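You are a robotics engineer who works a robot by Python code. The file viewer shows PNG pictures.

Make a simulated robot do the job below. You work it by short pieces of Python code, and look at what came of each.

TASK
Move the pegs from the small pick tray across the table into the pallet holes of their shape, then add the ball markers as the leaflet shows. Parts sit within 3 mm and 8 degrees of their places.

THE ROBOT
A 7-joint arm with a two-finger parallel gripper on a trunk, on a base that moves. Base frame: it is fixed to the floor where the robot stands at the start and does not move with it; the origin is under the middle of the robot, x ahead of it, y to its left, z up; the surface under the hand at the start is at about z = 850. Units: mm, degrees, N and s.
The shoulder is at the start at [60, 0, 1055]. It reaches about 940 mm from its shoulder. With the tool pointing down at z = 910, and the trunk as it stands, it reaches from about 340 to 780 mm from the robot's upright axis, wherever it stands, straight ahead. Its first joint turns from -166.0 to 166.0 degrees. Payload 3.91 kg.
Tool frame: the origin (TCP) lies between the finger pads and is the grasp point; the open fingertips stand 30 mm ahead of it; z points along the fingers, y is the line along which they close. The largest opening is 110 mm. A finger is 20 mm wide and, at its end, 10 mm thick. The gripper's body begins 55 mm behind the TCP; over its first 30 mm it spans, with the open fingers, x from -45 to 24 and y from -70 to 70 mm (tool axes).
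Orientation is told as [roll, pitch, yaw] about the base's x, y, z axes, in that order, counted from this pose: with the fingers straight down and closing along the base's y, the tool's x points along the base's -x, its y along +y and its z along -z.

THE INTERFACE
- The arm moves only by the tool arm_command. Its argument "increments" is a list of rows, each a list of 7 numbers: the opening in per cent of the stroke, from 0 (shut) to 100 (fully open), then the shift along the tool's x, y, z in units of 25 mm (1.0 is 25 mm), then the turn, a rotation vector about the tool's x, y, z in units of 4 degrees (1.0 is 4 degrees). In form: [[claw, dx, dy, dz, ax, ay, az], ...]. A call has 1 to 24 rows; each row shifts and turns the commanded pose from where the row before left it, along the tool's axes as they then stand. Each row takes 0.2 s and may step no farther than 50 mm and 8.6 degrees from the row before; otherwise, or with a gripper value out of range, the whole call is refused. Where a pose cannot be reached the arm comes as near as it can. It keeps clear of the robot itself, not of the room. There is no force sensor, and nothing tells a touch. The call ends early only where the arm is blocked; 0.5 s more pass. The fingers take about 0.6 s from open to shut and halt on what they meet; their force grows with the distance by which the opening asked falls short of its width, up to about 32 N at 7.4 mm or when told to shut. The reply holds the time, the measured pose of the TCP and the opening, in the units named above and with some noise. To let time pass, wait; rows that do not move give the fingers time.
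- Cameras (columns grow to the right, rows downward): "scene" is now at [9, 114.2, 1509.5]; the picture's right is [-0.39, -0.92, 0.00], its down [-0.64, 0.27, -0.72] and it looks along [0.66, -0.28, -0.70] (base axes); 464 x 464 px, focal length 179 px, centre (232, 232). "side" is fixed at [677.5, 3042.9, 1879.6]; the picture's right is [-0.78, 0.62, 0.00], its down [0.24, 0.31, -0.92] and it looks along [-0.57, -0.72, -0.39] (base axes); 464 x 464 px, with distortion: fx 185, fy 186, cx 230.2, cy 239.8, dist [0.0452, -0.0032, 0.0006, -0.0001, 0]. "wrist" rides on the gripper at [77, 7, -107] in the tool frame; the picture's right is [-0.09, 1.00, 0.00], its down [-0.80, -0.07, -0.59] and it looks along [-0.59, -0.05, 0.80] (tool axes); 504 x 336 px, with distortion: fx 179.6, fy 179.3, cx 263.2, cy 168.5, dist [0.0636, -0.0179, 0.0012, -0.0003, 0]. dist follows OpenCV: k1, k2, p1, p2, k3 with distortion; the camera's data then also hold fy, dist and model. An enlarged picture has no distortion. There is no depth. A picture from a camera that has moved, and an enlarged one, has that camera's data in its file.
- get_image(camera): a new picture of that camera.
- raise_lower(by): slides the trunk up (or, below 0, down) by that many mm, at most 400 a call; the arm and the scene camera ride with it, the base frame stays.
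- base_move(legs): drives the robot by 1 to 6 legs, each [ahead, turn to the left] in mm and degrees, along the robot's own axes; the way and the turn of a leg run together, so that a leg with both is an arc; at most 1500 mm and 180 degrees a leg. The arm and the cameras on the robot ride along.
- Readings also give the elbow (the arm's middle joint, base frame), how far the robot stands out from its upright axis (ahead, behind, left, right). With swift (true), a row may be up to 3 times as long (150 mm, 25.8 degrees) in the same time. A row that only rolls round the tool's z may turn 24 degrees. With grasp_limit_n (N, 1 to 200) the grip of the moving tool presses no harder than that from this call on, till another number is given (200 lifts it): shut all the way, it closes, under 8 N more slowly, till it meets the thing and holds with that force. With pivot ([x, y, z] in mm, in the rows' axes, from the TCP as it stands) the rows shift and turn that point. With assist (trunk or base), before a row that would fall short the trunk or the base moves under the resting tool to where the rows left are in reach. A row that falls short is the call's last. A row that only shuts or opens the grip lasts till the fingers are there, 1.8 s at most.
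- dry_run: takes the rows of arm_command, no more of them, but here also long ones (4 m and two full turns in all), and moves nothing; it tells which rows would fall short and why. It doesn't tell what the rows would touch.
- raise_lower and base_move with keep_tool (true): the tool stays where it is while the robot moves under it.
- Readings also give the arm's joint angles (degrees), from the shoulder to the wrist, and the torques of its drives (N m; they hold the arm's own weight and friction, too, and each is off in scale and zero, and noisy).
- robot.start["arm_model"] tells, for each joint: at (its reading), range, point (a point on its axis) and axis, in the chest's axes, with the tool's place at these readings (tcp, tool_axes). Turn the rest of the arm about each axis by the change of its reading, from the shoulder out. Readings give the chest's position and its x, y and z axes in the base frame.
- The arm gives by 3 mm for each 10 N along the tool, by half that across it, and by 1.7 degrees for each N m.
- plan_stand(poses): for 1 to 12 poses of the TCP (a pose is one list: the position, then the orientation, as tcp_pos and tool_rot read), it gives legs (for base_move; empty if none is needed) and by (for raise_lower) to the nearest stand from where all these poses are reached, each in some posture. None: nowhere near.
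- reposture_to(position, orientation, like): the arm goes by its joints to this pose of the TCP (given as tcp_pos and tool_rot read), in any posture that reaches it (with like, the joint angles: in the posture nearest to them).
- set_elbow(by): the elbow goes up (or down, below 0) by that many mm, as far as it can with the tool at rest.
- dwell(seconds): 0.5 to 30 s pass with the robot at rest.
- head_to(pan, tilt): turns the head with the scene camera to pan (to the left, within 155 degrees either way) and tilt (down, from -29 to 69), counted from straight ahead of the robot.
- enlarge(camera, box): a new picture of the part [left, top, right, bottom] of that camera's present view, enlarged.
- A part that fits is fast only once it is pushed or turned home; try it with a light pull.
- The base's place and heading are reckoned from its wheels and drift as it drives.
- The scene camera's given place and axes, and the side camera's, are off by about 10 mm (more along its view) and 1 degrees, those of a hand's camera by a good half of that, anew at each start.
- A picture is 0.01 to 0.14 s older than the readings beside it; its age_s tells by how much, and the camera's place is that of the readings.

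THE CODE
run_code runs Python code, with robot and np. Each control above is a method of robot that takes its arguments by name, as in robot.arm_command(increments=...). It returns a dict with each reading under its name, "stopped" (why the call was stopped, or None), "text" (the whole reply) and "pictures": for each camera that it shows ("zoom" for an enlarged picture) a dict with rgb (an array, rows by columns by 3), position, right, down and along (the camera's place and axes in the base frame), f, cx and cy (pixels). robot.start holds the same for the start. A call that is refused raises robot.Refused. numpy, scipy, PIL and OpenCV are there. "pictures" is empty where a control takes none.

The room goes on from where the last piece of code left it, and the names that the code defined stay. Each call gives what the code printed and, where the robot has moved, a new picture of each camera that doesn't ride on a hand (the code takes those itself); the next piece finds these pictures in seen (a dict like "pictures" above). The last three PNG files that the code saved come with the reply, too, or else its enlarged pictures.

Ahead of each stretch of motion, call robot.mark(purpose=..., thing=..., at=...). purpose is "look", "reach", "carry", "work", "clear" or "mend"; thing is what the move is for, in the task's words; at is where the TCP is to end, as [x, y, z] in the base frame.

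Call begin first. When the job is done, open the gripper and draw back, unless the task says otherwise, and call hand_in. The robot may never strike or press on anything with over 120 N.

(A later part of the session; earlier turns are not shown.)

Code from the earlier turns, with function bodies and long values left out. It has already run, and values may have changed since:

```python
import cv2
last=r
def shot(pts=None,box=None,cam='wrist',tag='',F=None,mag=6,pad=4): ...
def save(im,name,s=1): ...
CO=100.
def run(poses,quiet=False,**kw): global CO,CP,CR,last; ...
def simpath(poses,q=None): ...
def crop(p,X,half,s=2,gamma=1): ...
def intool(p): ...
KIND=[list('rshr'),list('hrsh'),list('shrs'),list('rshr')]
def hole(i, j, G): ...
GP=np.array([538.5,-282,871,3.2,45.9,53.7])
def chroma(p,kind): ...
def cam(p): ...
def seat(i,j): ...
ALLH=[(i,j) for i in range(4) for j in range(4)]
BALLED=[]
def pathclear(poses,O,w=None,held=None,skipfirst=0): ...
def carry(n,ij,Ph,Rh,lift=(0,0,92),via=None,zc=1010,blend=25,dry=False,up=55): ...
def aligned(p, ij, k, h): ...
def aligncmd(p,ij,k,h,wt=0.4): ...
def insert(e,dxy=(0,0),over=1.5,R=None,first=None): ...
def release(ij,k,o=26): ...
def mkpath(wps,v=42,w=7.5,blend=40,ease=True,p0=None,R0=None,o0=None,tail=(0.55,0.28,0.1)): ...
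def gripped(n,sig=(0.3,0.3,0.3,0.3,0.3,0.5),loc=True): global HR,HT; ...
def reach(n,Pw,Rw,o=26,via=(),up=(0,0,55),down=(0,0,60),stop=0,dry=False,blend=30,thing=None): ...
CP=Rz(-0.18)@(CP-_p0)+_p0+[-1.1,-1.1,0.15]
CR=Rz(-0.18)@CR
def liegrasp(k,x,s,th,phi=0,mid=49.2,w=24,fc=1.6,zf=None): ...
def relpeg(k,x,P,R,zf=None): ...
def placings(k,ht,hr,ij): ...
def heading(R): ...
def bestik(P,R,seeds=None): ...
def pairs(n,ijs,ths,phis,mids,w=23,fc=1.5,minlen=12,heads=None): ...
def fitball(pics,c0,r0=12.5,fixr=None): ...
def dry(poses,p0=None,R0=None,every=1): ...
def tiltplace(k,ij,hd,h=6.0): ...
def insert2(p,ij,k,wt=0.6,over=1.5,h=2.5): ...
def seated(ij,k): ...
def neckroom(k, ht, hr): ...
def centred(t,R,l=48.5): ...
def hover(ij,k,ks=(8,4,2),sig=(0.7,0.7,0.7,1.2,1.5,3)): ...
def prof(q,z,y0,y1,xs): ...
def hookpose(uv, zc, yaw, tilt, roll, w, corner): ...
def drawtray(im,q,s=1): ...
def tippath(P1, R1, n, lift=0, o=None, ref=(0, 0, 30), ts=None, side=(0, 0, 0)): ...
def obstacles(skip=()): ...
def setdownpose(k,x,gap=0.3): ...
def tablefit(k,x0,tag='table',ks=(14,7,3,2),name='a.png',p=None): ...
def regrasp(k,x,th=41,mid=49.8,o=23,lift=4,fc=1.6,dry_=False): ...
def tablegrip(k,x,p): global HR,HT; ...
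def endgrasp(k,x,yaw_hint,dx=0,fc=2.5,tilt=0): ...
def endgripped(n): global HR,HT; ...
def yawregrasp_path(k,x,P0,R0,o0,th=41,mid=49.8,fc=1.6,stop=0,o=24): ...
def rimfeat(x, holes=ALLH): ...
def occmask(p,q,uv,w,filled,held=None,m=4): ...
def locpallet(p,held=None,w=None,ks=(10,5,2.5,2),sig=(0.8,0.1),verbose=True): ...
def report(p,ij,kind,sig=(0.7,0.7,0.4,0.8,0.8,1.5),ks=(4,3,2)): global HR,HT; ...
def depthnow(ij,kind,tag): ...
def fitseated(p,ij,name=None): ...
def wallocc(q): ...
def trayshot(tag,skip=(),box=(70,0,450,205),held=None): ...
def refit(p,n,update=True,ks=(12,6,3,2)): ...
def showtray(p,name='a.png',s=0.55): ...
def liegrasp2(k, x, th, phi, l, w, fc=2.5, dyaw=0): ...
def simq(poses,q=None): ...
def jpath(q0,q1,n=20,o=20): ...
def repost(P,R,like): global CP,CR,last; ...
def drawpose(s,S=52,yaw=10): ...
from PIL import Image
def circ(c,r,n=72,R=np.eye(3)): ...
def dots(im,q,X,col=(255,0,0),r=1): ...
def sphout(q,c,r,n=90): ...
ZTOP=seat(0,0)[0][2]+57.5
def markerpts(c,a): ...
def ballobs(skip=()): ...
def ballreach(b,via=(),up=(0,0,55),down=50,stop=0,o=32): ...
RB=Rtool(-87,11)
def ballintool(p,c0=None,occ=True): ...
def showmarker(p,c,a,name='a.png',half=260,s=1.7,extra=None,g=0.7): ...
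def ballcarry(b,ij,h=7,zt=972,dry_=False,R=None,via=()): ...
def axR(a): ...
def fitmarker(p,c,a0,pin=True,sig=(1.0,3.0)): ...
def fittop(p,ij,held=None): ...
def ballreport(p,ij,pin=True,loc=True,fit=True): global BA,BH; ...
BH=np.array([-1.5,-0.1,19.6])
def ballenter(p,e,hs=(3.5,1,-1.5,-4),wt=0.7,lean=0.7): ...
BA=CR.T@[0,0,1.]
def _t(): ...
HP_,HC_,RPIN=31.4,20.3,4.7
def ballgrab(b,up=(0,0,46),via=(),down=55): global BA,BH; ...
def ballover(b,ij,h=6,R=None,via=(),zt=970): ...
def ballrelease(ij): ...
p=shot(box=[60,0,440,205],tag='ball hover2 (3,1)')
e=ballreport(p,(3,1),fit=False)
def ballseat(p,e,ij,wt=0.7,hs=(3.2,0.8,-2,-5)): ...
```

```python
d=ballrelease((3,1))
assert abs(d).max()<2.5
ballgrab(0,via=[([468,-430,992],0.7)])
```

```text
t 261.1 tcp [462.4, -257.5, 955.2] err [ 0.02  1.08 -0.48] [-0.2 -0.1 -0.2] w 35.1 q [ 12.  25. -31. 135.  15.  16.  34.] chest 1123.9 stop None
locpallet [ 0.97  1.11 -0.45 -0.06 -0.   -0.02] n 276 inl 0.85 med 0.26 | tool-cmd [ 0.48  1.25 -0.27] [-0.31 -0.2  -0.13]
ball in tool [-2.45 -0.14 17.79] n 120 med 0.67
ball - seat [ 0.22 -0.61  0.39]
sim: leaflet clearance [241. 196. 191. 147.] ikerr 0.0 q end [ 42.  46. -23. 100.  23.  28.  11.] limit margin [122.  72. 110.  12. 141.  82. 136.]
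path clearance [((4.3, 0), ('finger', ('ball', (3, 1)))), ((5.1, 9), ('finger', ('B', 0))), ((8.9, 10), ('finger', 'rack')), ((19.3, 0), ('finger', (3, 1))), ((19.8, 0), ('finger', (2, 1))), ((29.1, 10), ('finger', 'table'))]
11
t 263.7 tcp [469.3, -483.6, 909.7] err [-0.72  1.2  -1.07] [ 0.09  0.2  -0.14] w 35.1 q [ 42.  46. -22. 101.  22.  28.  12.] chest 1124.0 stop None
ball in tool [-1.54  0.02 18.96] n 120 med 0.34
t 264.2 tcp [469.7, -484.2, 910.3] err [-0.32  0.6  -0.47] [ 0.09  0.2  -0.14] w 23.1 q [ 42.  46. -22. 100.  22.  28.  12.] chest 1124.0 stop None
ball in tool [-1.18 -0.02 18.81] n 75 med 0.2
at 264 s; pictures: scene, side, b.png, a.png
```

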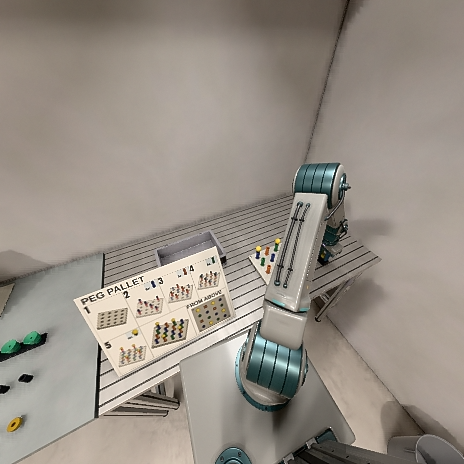

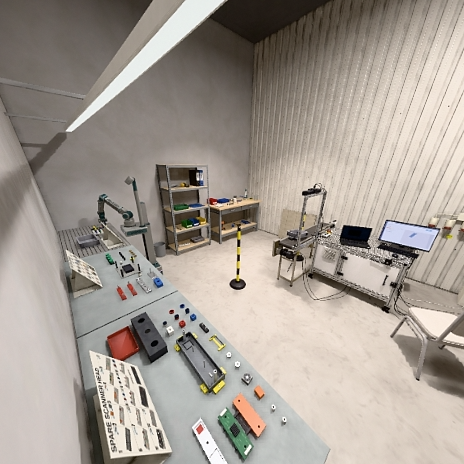

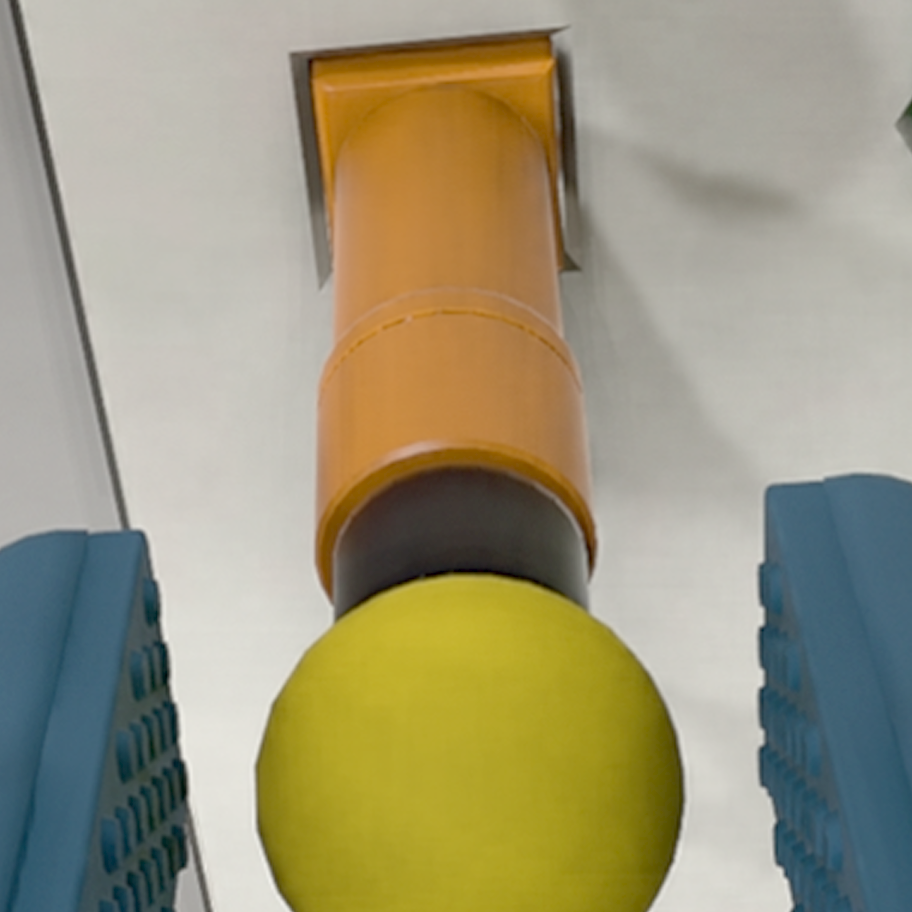

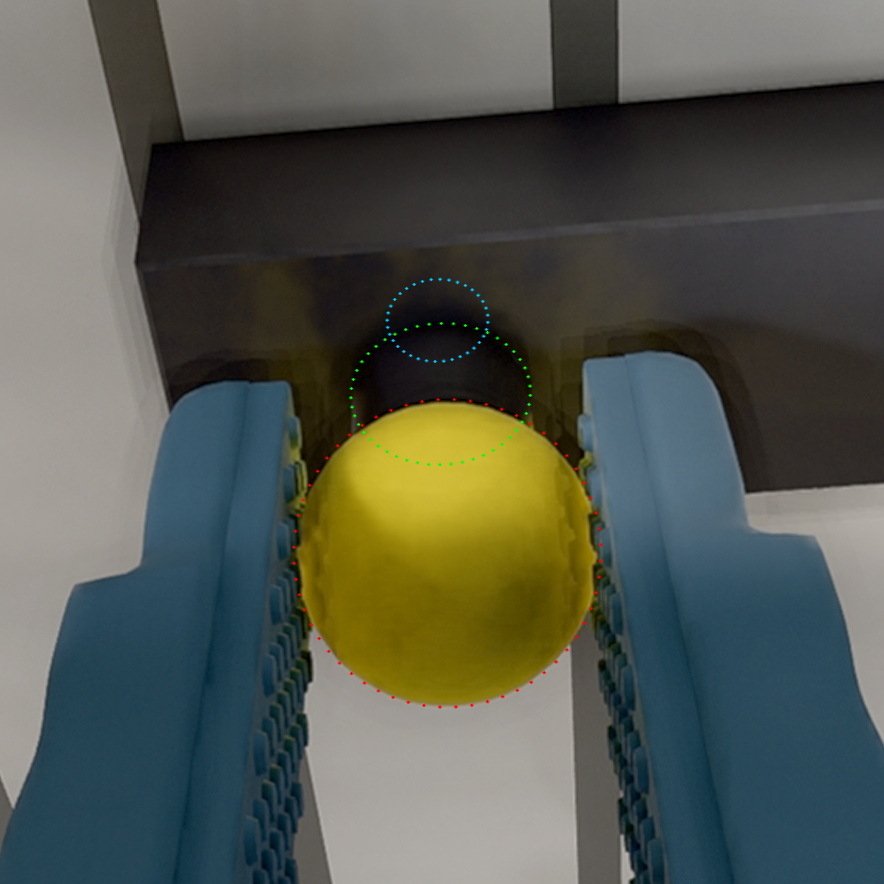

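```python
p,e=ballover(0,(2,3),h=5.5)
```

```text
sim: leaflet clearance [243. 250. 279. 243.] ikerr 0.0 q end [ 22.  33. -29. 114.  17.  29.  27.] limit margin [123.  74. 117.  33. 143.  81. 145.]
path clearance [((5.5, 8), ('peg', (2, 3))), ((24.4, 8), ('finger', (2, 3))), ((29.2, 8), ('finger', (1, 3))), ((29.3, 8), ('finger', (3, 3))), ((32.5, 7), ('peg', (3, 3))), ((32.6, 8), ('peg', (1, 3)))]
9 [[0.0, 0.0, 15.3], [1.5, 4.1, 44.2], [8.4, 22.8, 66.6]]
dry: every row is in reach
t 266.5 tcp [515.8, -361.1, 971.1] err [ 0.86  1.5  -1.79] [ 0.09  0.1  -0.12] w 23.1 q [ 21.  33. -29. 114.  17.  29.  27.] chest 1124.0 stop None
locpallet [ 1.09  0.07  0.94 -0.06 -0.12  0.  ] n 275 inl 0.99 med 0.16 | tool-cmd [1.6  1.   0.03] [ 0.02  0.01 -0.17]
ball in tool [-0.78 -0.03 17.93] n 74 med 0.32
marker tilt [0.28 0.05] n 82 med 0.98
peg top offset [ 0.12 -0.57 -0.03  1.16 -0.18 -0.14] 0.88 0.33
tip - top [1.47 1.72 6.13] marker lean [-0.06  0.25] peg lean [ 0.15 -1.73]
at 267 s; pictures: scene, side, a.png
```

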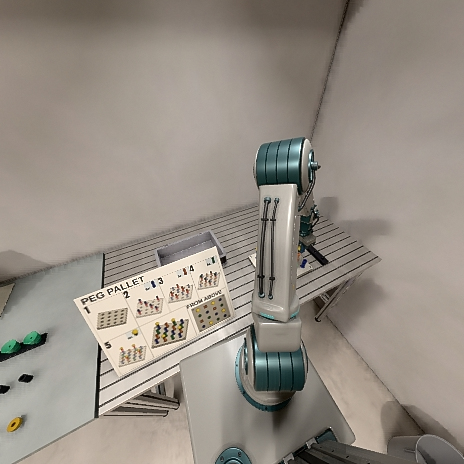

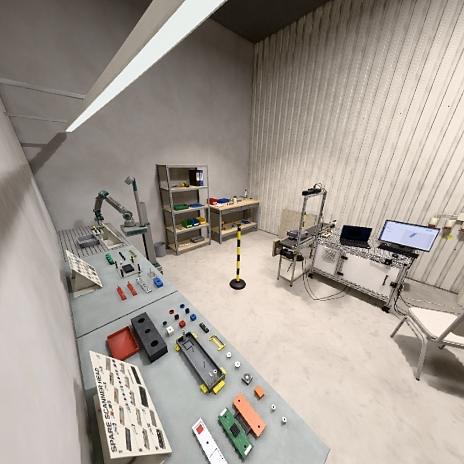

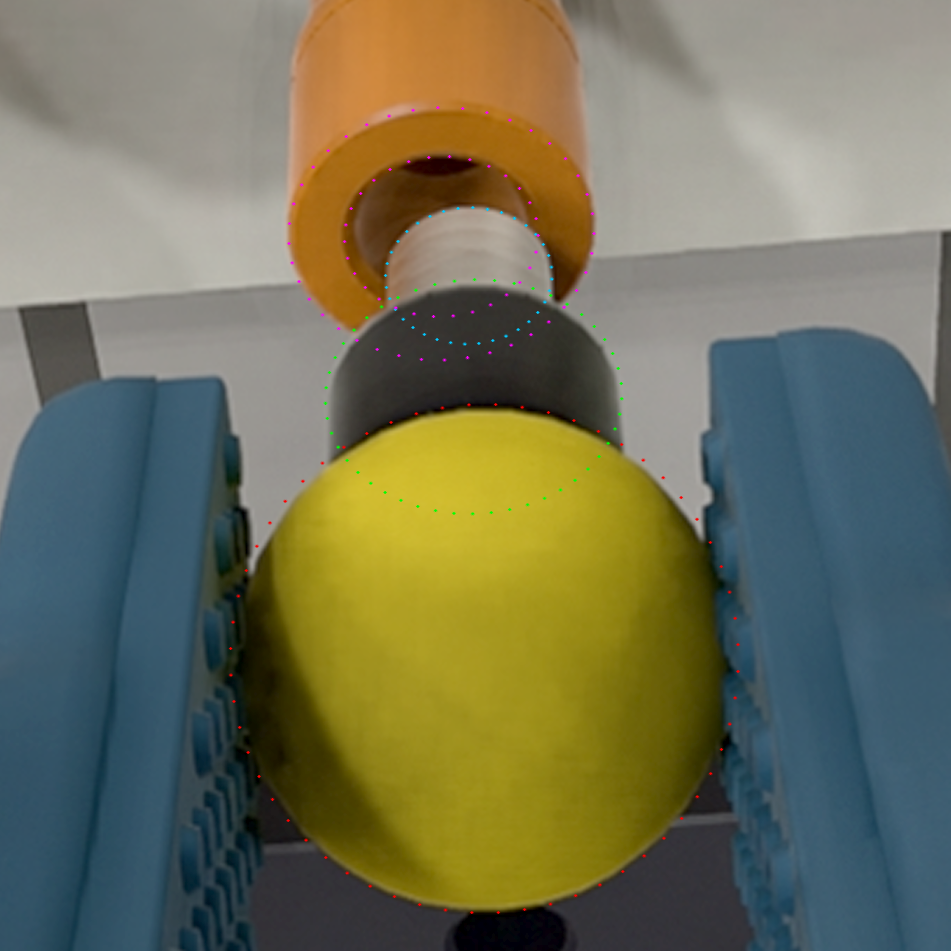

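```python
BH=np.array([-1.55,-0.02,19.4]);BA=fitmarker(p,BH,BA);e=ballreport(p,(2,3),loc=False,fit=False)
ballenter(p,e,hs=(3.2,2.5),wt=0.7)
p=shot(box=[60,0,440,205],tag='ball hover2 (2,3)');e=ballreport(p,(2,3),fit=False)
```

```text
marker tilt [-0.26 -0.03] n 82 med 0.68
peg top offset [ 0.12 -0.57 -0.03  1.16 -0.18 -0.14] 0.88 0.33
tip - top [1.49 1.11 5.23] marker lean [-0.01 -0.01] peg lean [ 0.15 -1.73]
t 267.3 tcp [514.0, -362.8, 969.2] err [ 0.07  0.61 -0.97] [ 0.1   0.19 -0.14] w 23.1 q [ 22.  33. -29. 114.  17.  28.  27.] chest 1124.0 stop None
locpallet [ 0.24  1.18 -0.43 -0.04 -0.06 -0.03] n 273 inl 0.99 med 0.15 | tool-cmd [ 1.22  1.41 -0.02] [ 0.05  0.01 -0.16]
peg top offset [ 0.1  -0.59  0.03  1.16 -0.14 -0.28] 0.88 0.31
tip - top [0.12 0.74 2.43] marker lean [-0.   -0.03] peg lean [ 0.06 -1.74]
at 267 s; pictures: scene, side, a.png
```

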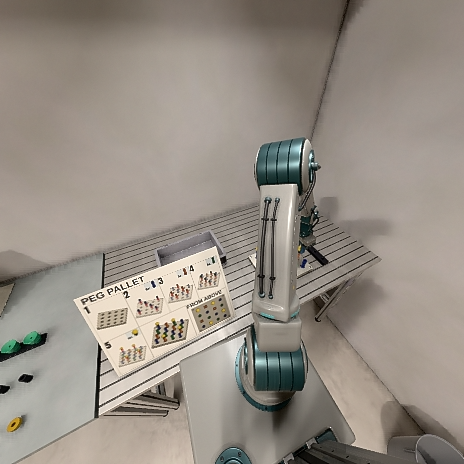

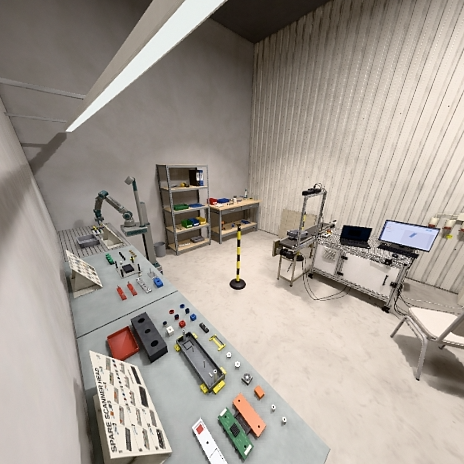

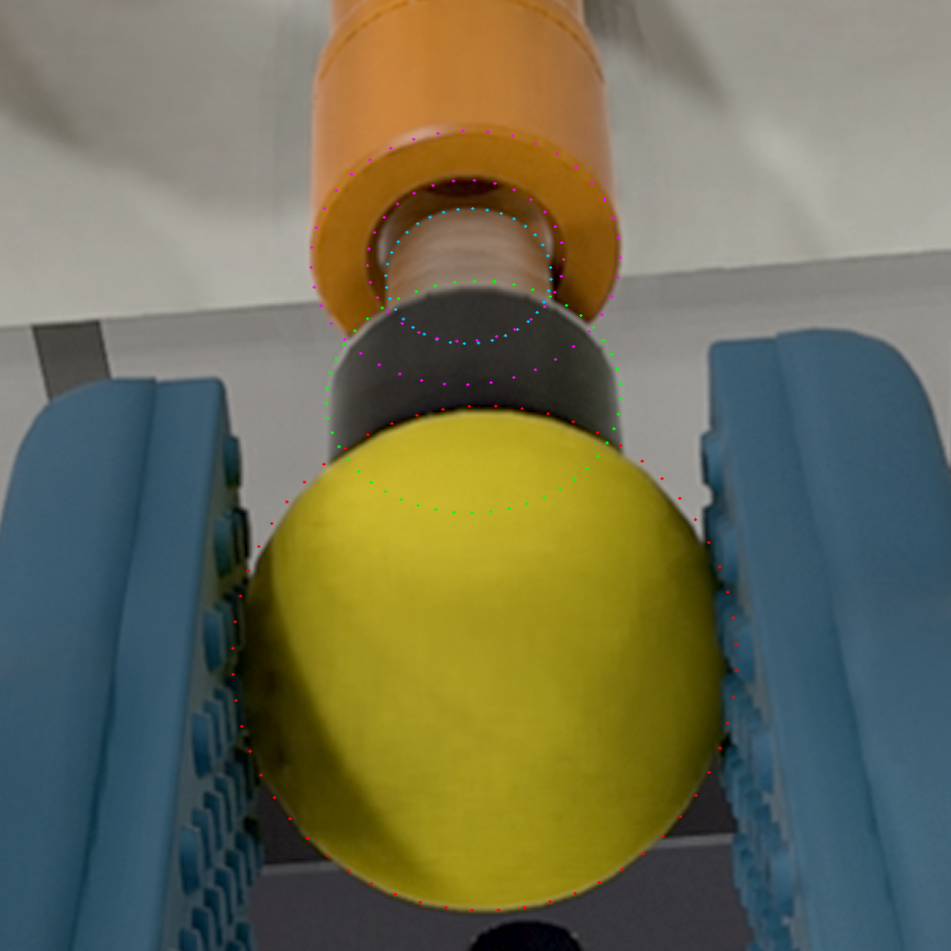

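```python
ballseat(p,e-[0,0.15,0],(2,3),wt=0.85,hs=(1.2,-1.5,-5))
```

```text
ball in tool [-0.75 -0.03 17.87] n 74 med 0.3
t 268.1 tcp [514.4, -362.6, 961.6] err [ 0.41  1.17 -1.14] [ 0.12  0.19 -0.14] w 23.1 q [ 22.  34. -28. 114.  18.  28.  26.] chest 1124.0 stop None
locpallet [ 0.24  1.42  0.04  0.01  0.01 -0.06] n 256 inl 1.0 med 0.19 | tool-cmd [ 1.11  1.66 -0.36] [ 0.09  0.02 -0.11]
ball in tool [-0.71 -0.01 17.78] n 74 med 0.33
depth -5.52587147035797 torque change [ 0.69 -0.56  0.2   0.78  0.08 -0.06 -0.07] slip [ 0.05  0.02 -0.09]
t 269.1 tcp [514.5, -363.4, 957.3] err [0.51 0.37 2.14] [ 0.04 -0.2  -0.06] w 23.1 q [ 23.  35. -28. 115.  18.  27.  26.] chest 1124.1 stop None
locpallet [ 0.12  0.46  1.01 -0.02 -0.13  0.01] n 257 inl 1.0 med 0.16 | tool-cmd [1.16 1.96 2.73] [-0.03 -0.14 -0.12]
ball in tool [-0.74 -0.02 17.84] n 74 med 0.29
ball - seat [0.22 1.39 2.49] torque change [-0.23  1.86  0.26  1.24  0.04  0.09 -0.03]
at 269 s; pictures: scene, side, a.png, b.png
```

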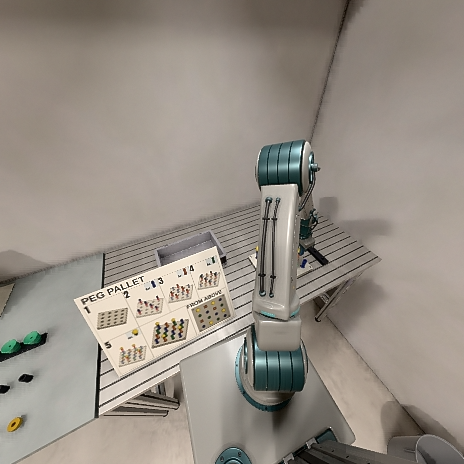

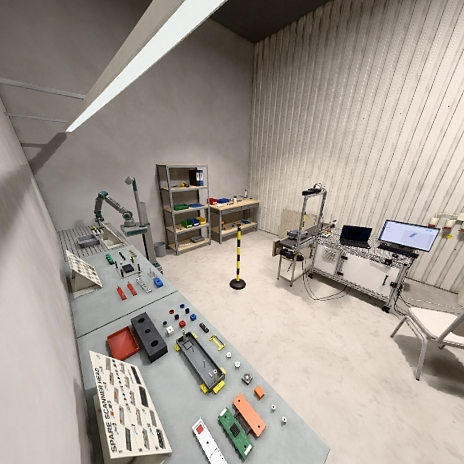

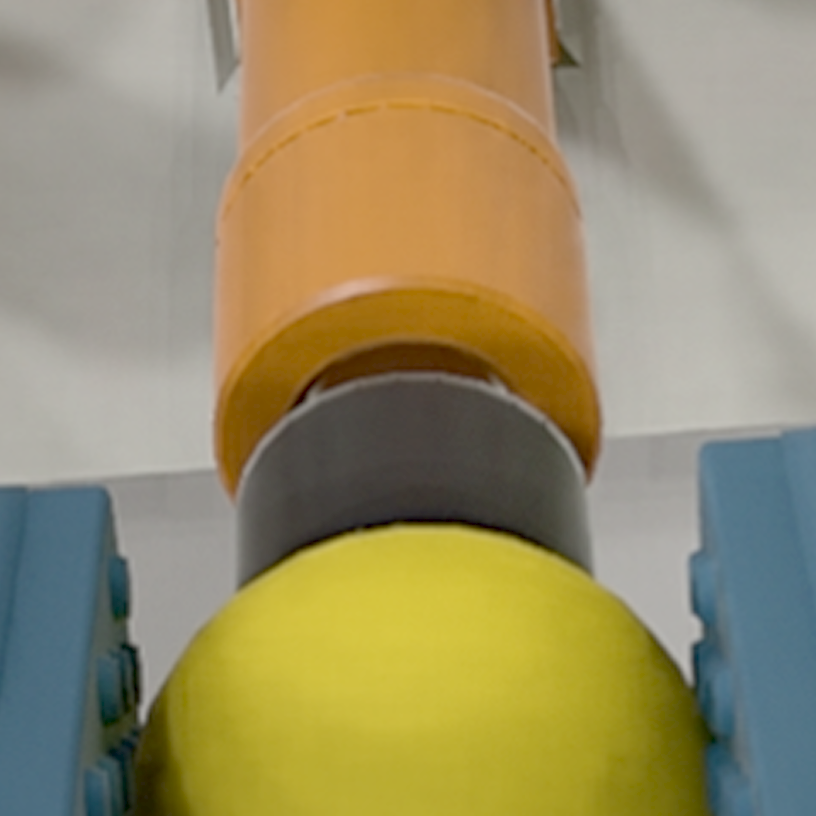

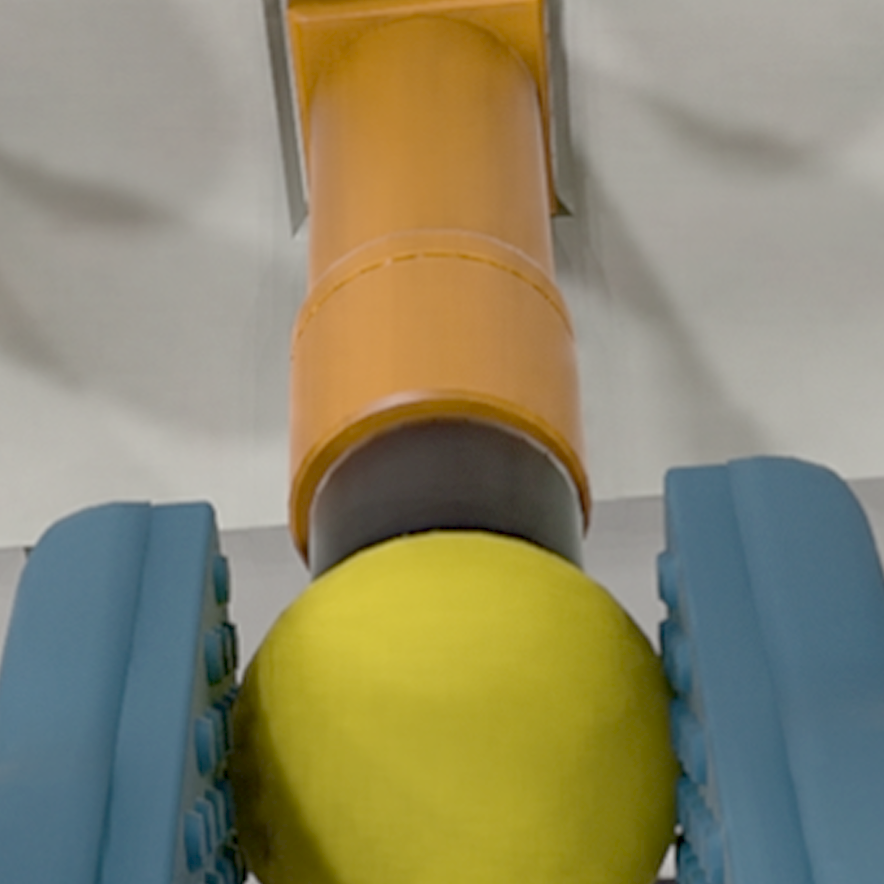

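```python
d=ballrelease((2,3))
Pe=np.array([535,-245,1085.])
path=mkpath([(CP+[0,0,62],None,CO),(Pe,RB,60)],blend=22)
simpath(path);pathclear(path,ballobs());dry(path,every=2);print(np.array([a[0] for a in path]).round(0).tolist())
assert abs(d).max()<3
robot.mark(purpose='clear',thing='ball marker',at=list(map(float,Pe)));run(path)
PF=shot(box=[130,0,400,205],tag='final');Pt,Rt=locpallet(PF,None)
save(cv2.resize(PF['rgb'],None,fx=0.75,fy=0.75,interpolation=cv2.INTER_AREA),'a.png')
```

```text
t 269.8 tcp [514.8, -362.4, 953.8] err [ 0.81  1.37 -1.36] [ 0.03 -0.11 -0.08] w 35.2 q [ 23.  35. -28. 115.  18.  26.  26.] chest 1123.9 stop None
locpallet [ 0.61 -0.16 -0.33  0.03 -0.1  -0.1 ] n 248 inl 0.99 med 0.18 | tool-cmd [ 1.36  2.05 -0.42] [-0.04 -0.05 -0.12]
ball in tool [-2.2  -0.06 15.61] n 120 med 0.75
ball - seat [0.39 0.47 1.81]
sim: leaflet clearance [244. 223. 184. 142.] ikerr 0.0 q end [ -5.  15. -41. 120.   1.  42.  52.] limit margin [142.  85. 106.  27. 147.  73. 120.]
path clearance [((3.6, 0), ('finger', ('ball', (2, 3)))), ((17.9, 0), ('finger', (2, 3))), ((18.3, 0), ('finger', (3, 3))), ((19.2, 0), ('finger', (1, 3))), ((43.0, 0), ('finger', (3, 2))), ((43.1, 0), ('finger', (2, 2)))]
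dry: every row is in reach
[[514.0, -364.0, 974.0], [514.0, -361.0, 1009.0], [519.0, -338.0, 1032.0], [524.0, -306.0, 1050.0], [530.0, -274.0, 1068.0], [533.0, -257.0, 1078.0], [534.0, -248.0, 1083.0], [535.0, -245.0, 1085.0]]
t 271.8 tcp [535.4, -243.1, 1086.4] err [0.4 1.9 1.4] [-0.2  -0.01 -0.1 ] w 66.2 q [ -5.  14. -41. 120.   1.  42.  53.] chest 1124.0 stop None
locpallet [ 0.36  1.71 -0.7  -0.02 -0.    0.1 ] n 361 inl 0.95 med 0.14 | tool-cmd [0.29 1.32 1.01] [-0.19 -0.2  -0.1 ]
at 272 s; pictures: scene, side, b.png, a.png
```

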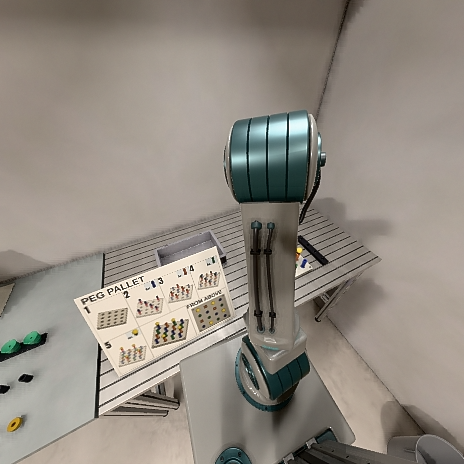

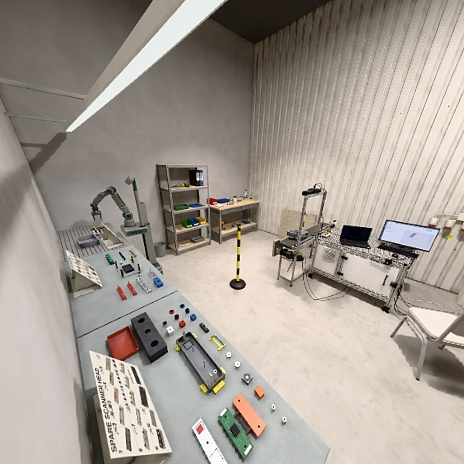

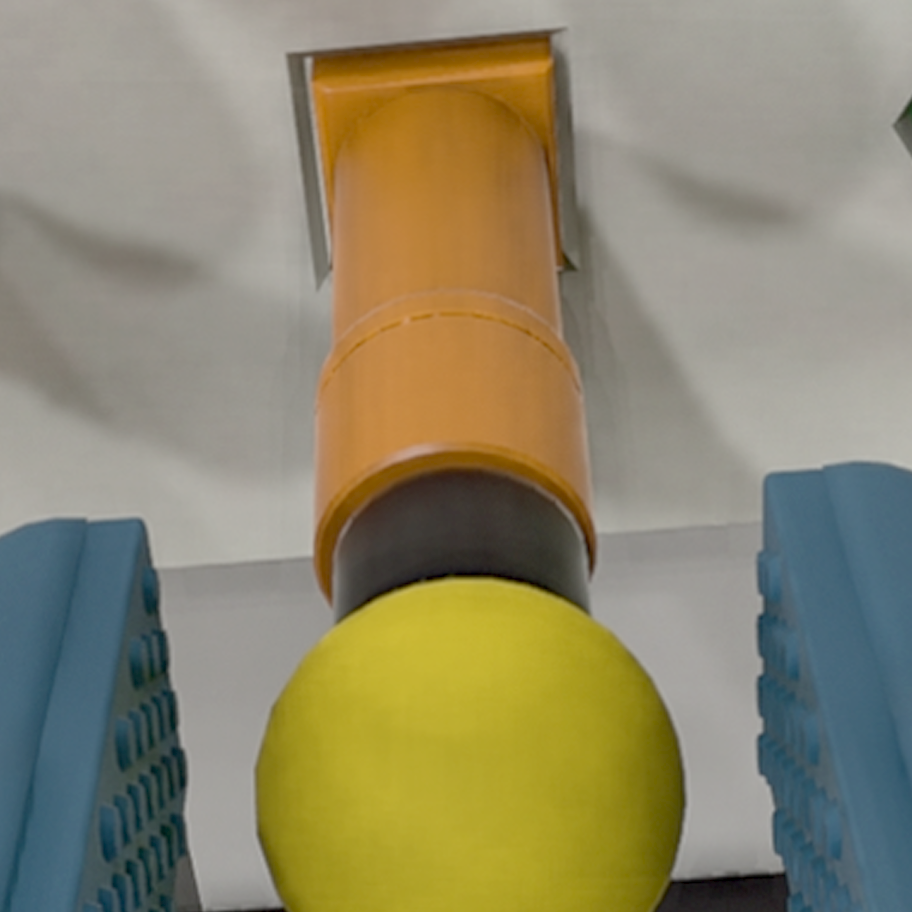

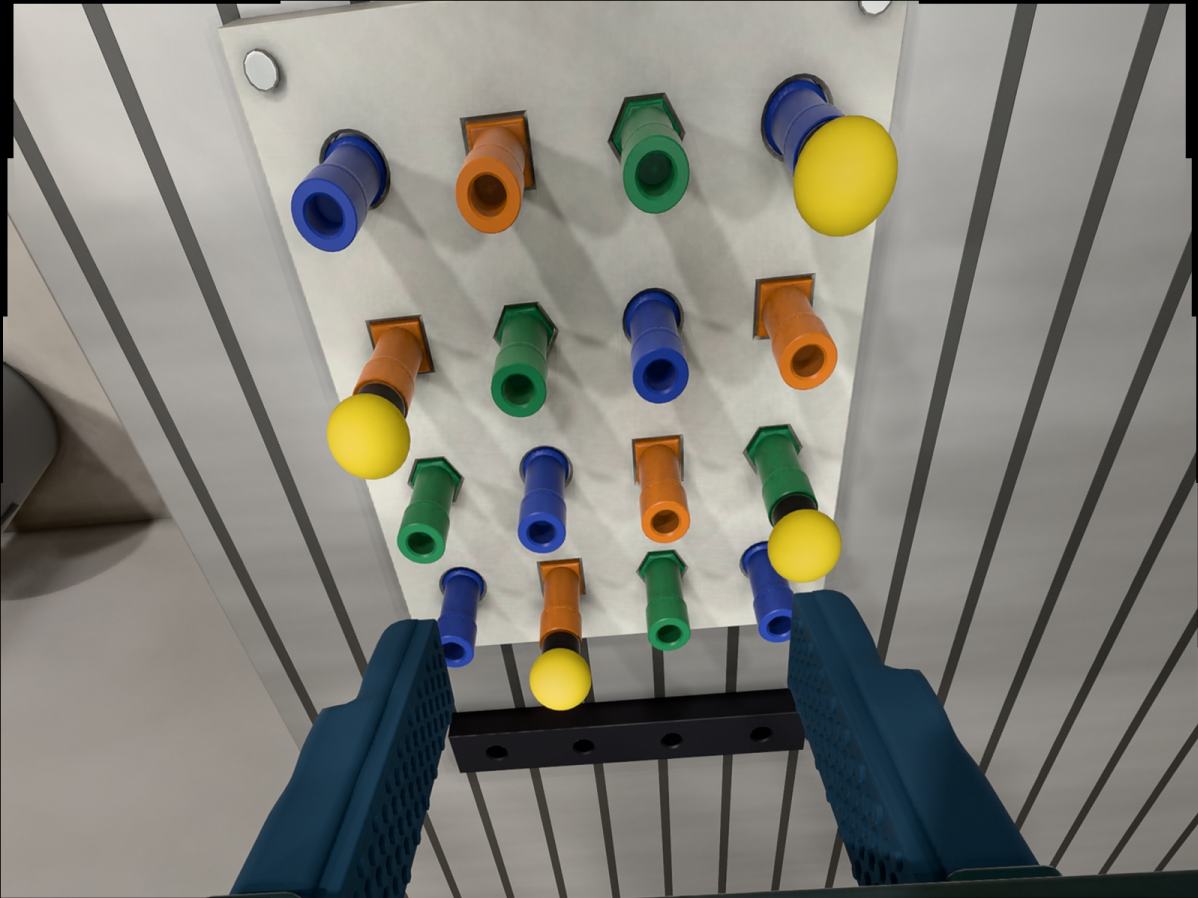

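```python
for ij in ALLH:
    x,g,m=fitseated(PF,ij);print(ij,KIND[ij[0]][ij[1]],'height %.1f lean %.1f yaw %.1f'%(x[0],np.hypot(x[1],x[2]),x[3]),g,m)
q=cam(PF);chroma(q,'y')
for ij in BALLED:
    c=seat(*ij)[0]+[0,0,57.5+HC_];x,m,n=fitball([q],c,fixr=12.4);d=x[:3]-c;v=c-q['position'];v/=np.linalg.norm(v);print('ball',ij,d.round(1),'across the line of sight',np.linalg.norm(d-v*(d@v)).round(2))
z=robot.enlarge(camera='scene',box=[145,210,240,305])['pictures']['zoom'];Image.fromarray(z['rgb']).resize((800,800),Image.BICUBIC).save('a.png')
im=crop(q,hole(1,1,GP)/2+hole(2,2,GP)/2+[0,0,30],520,0.9)['rgb'];save(np.ascontiguousarray(np.rot90(im,1)),'b.png')
```

```text
(0, 0) r height -0.8 lean 0.5 yaw -0.1 0.31 0.83
(0, 1) s height 0.1 lean 0.2 yaw -1.2 0.74 0.29
(0, 2) h height -0.3 lean 1.3 yaw -0.8 0.53 0.62
(0, 3) r height -0.4 lean 0.4 yaw 0.1 0.52 0.39
(1, 0) h height -0.1 lean 0.3 yaw 0.3 0.67 0.39
(1, 1) r height -0.3 lean 0.5 yaw -0.2 0.65 0.29
(1, 2) s height -0.7 lean 0.5 yaw 0.4 0.8 0.41
(1, 3) h height -0.9 lean 0.9 yaw 0.4 0.67 0.72
(2, 0) s height -0.3 lean 0.3 yaw -1.1 0.84 0.26
(2, 1) h height -0.6 lean 0.4 yaw 1.2 0.72 0.36
(2, 2) r height -0.9 lean 0.5 yaw 0.1 0.74 0.41
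(2, 3) s height -0.0 lean 1.1 yaw -0.0 0.66 0.37
(3, 0) r height 0.4 lean 0.3 yaw -0.1 0.67 0.32
(3, 1) s height 0.3 lean 0.3 yaw -0.9 0.52 0.41
(3, 2) h height -0.9 lean 0.4 yaw -0.6 0.65 0.55
(3, 3) r height -0.4 lean 0.7 yaw 0.1 0.67 0.76
ball (0, 0) [-0.3 -0.   0.1] across the line of sight 0.28
ball (0, 2) [-0.3  0.6  1.9] across the line of sight 0.61
ball (3, 1) [ 0.  -0.5  0.4] across the line of sight 0.66
ball (2, 3) [0.8 4.1 5.6] across the line of sight 0.95
at 272 s; pictures: a.png, b.png
```

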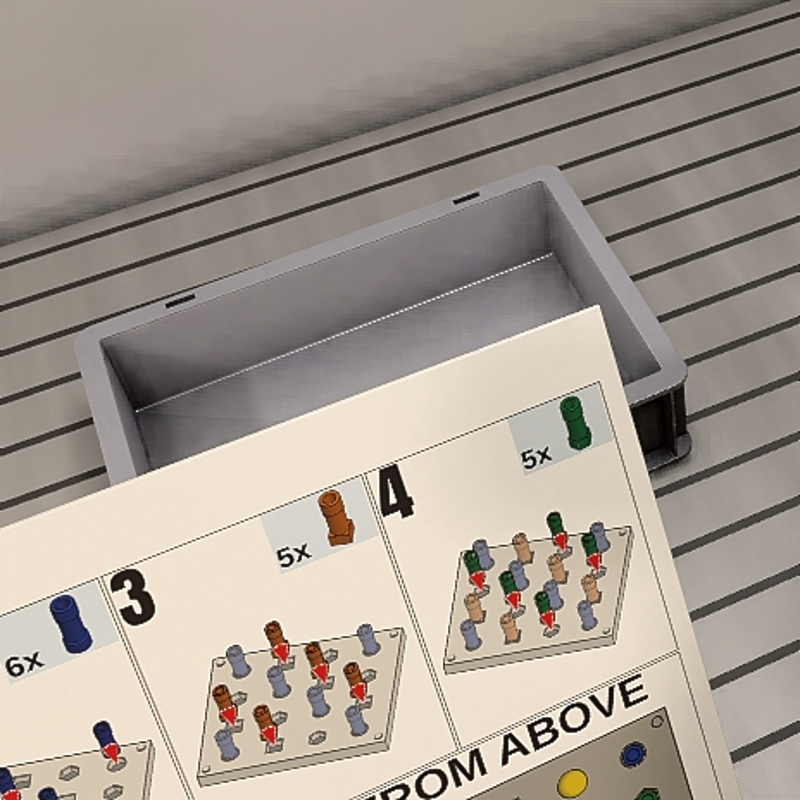

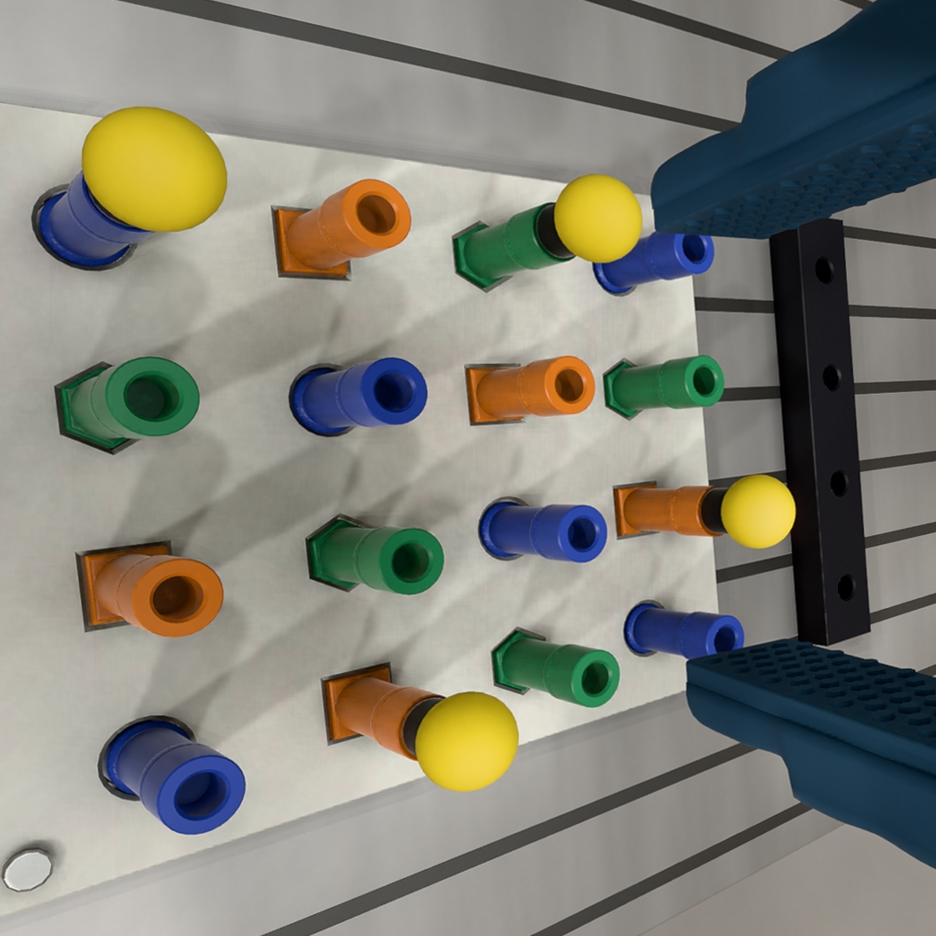

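```python
tiles=[]
for ij in ((0,2),(3,1),(2,3)):
    top=seat(*ij)[0]+[0,0,57.5];x,m,n=fitball([q],top+[0,0,HC_],fixr=12.4);o=q['position'];dv=x[:3]-o;dv/=np.linalg.norm(dv)
    s=np.linalg.lstsq(np.c_[dv,[0,0,-1.]],top-o,rcond=None)[0];print(ij,'ball centre over peg top',round(s[1],1),'expected',HC_,'miss',np.linalg.norm(o+dv*s[0]-top-[0,0,s[1]]).round(2))
    c=crop(q,top+[0,0,6],75,2.6,0.7);im=c['rgb'].copy();dots(im,c,circ(top,7.85,30),(0,255,255));dots(im,c,sphout(c,top+[0,0,HC_],12.4,40));tiles.append(im)
save(np.hstack(tiles),'a.png')
```

```text
(0, 2) ball centre over peg top 21.3 expected 20.3 miss 0.01
(3, 1) ball centre over peg top 21.5 expected 20.3 miss 0.32
(2, 3) ball centre over peg top 21.6 expected 20.3 miss 0.44
at 272 s; pictures: a.png
```

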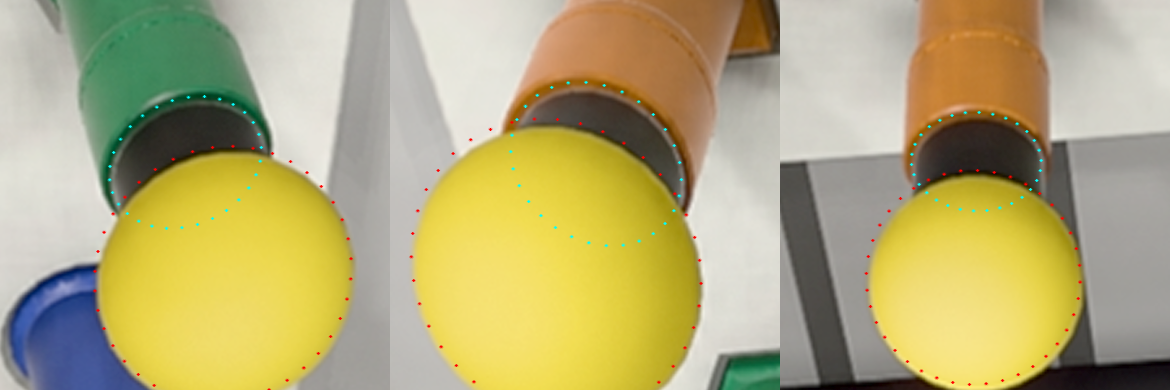

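Request:
hand_in()

```text
Handed in.
```

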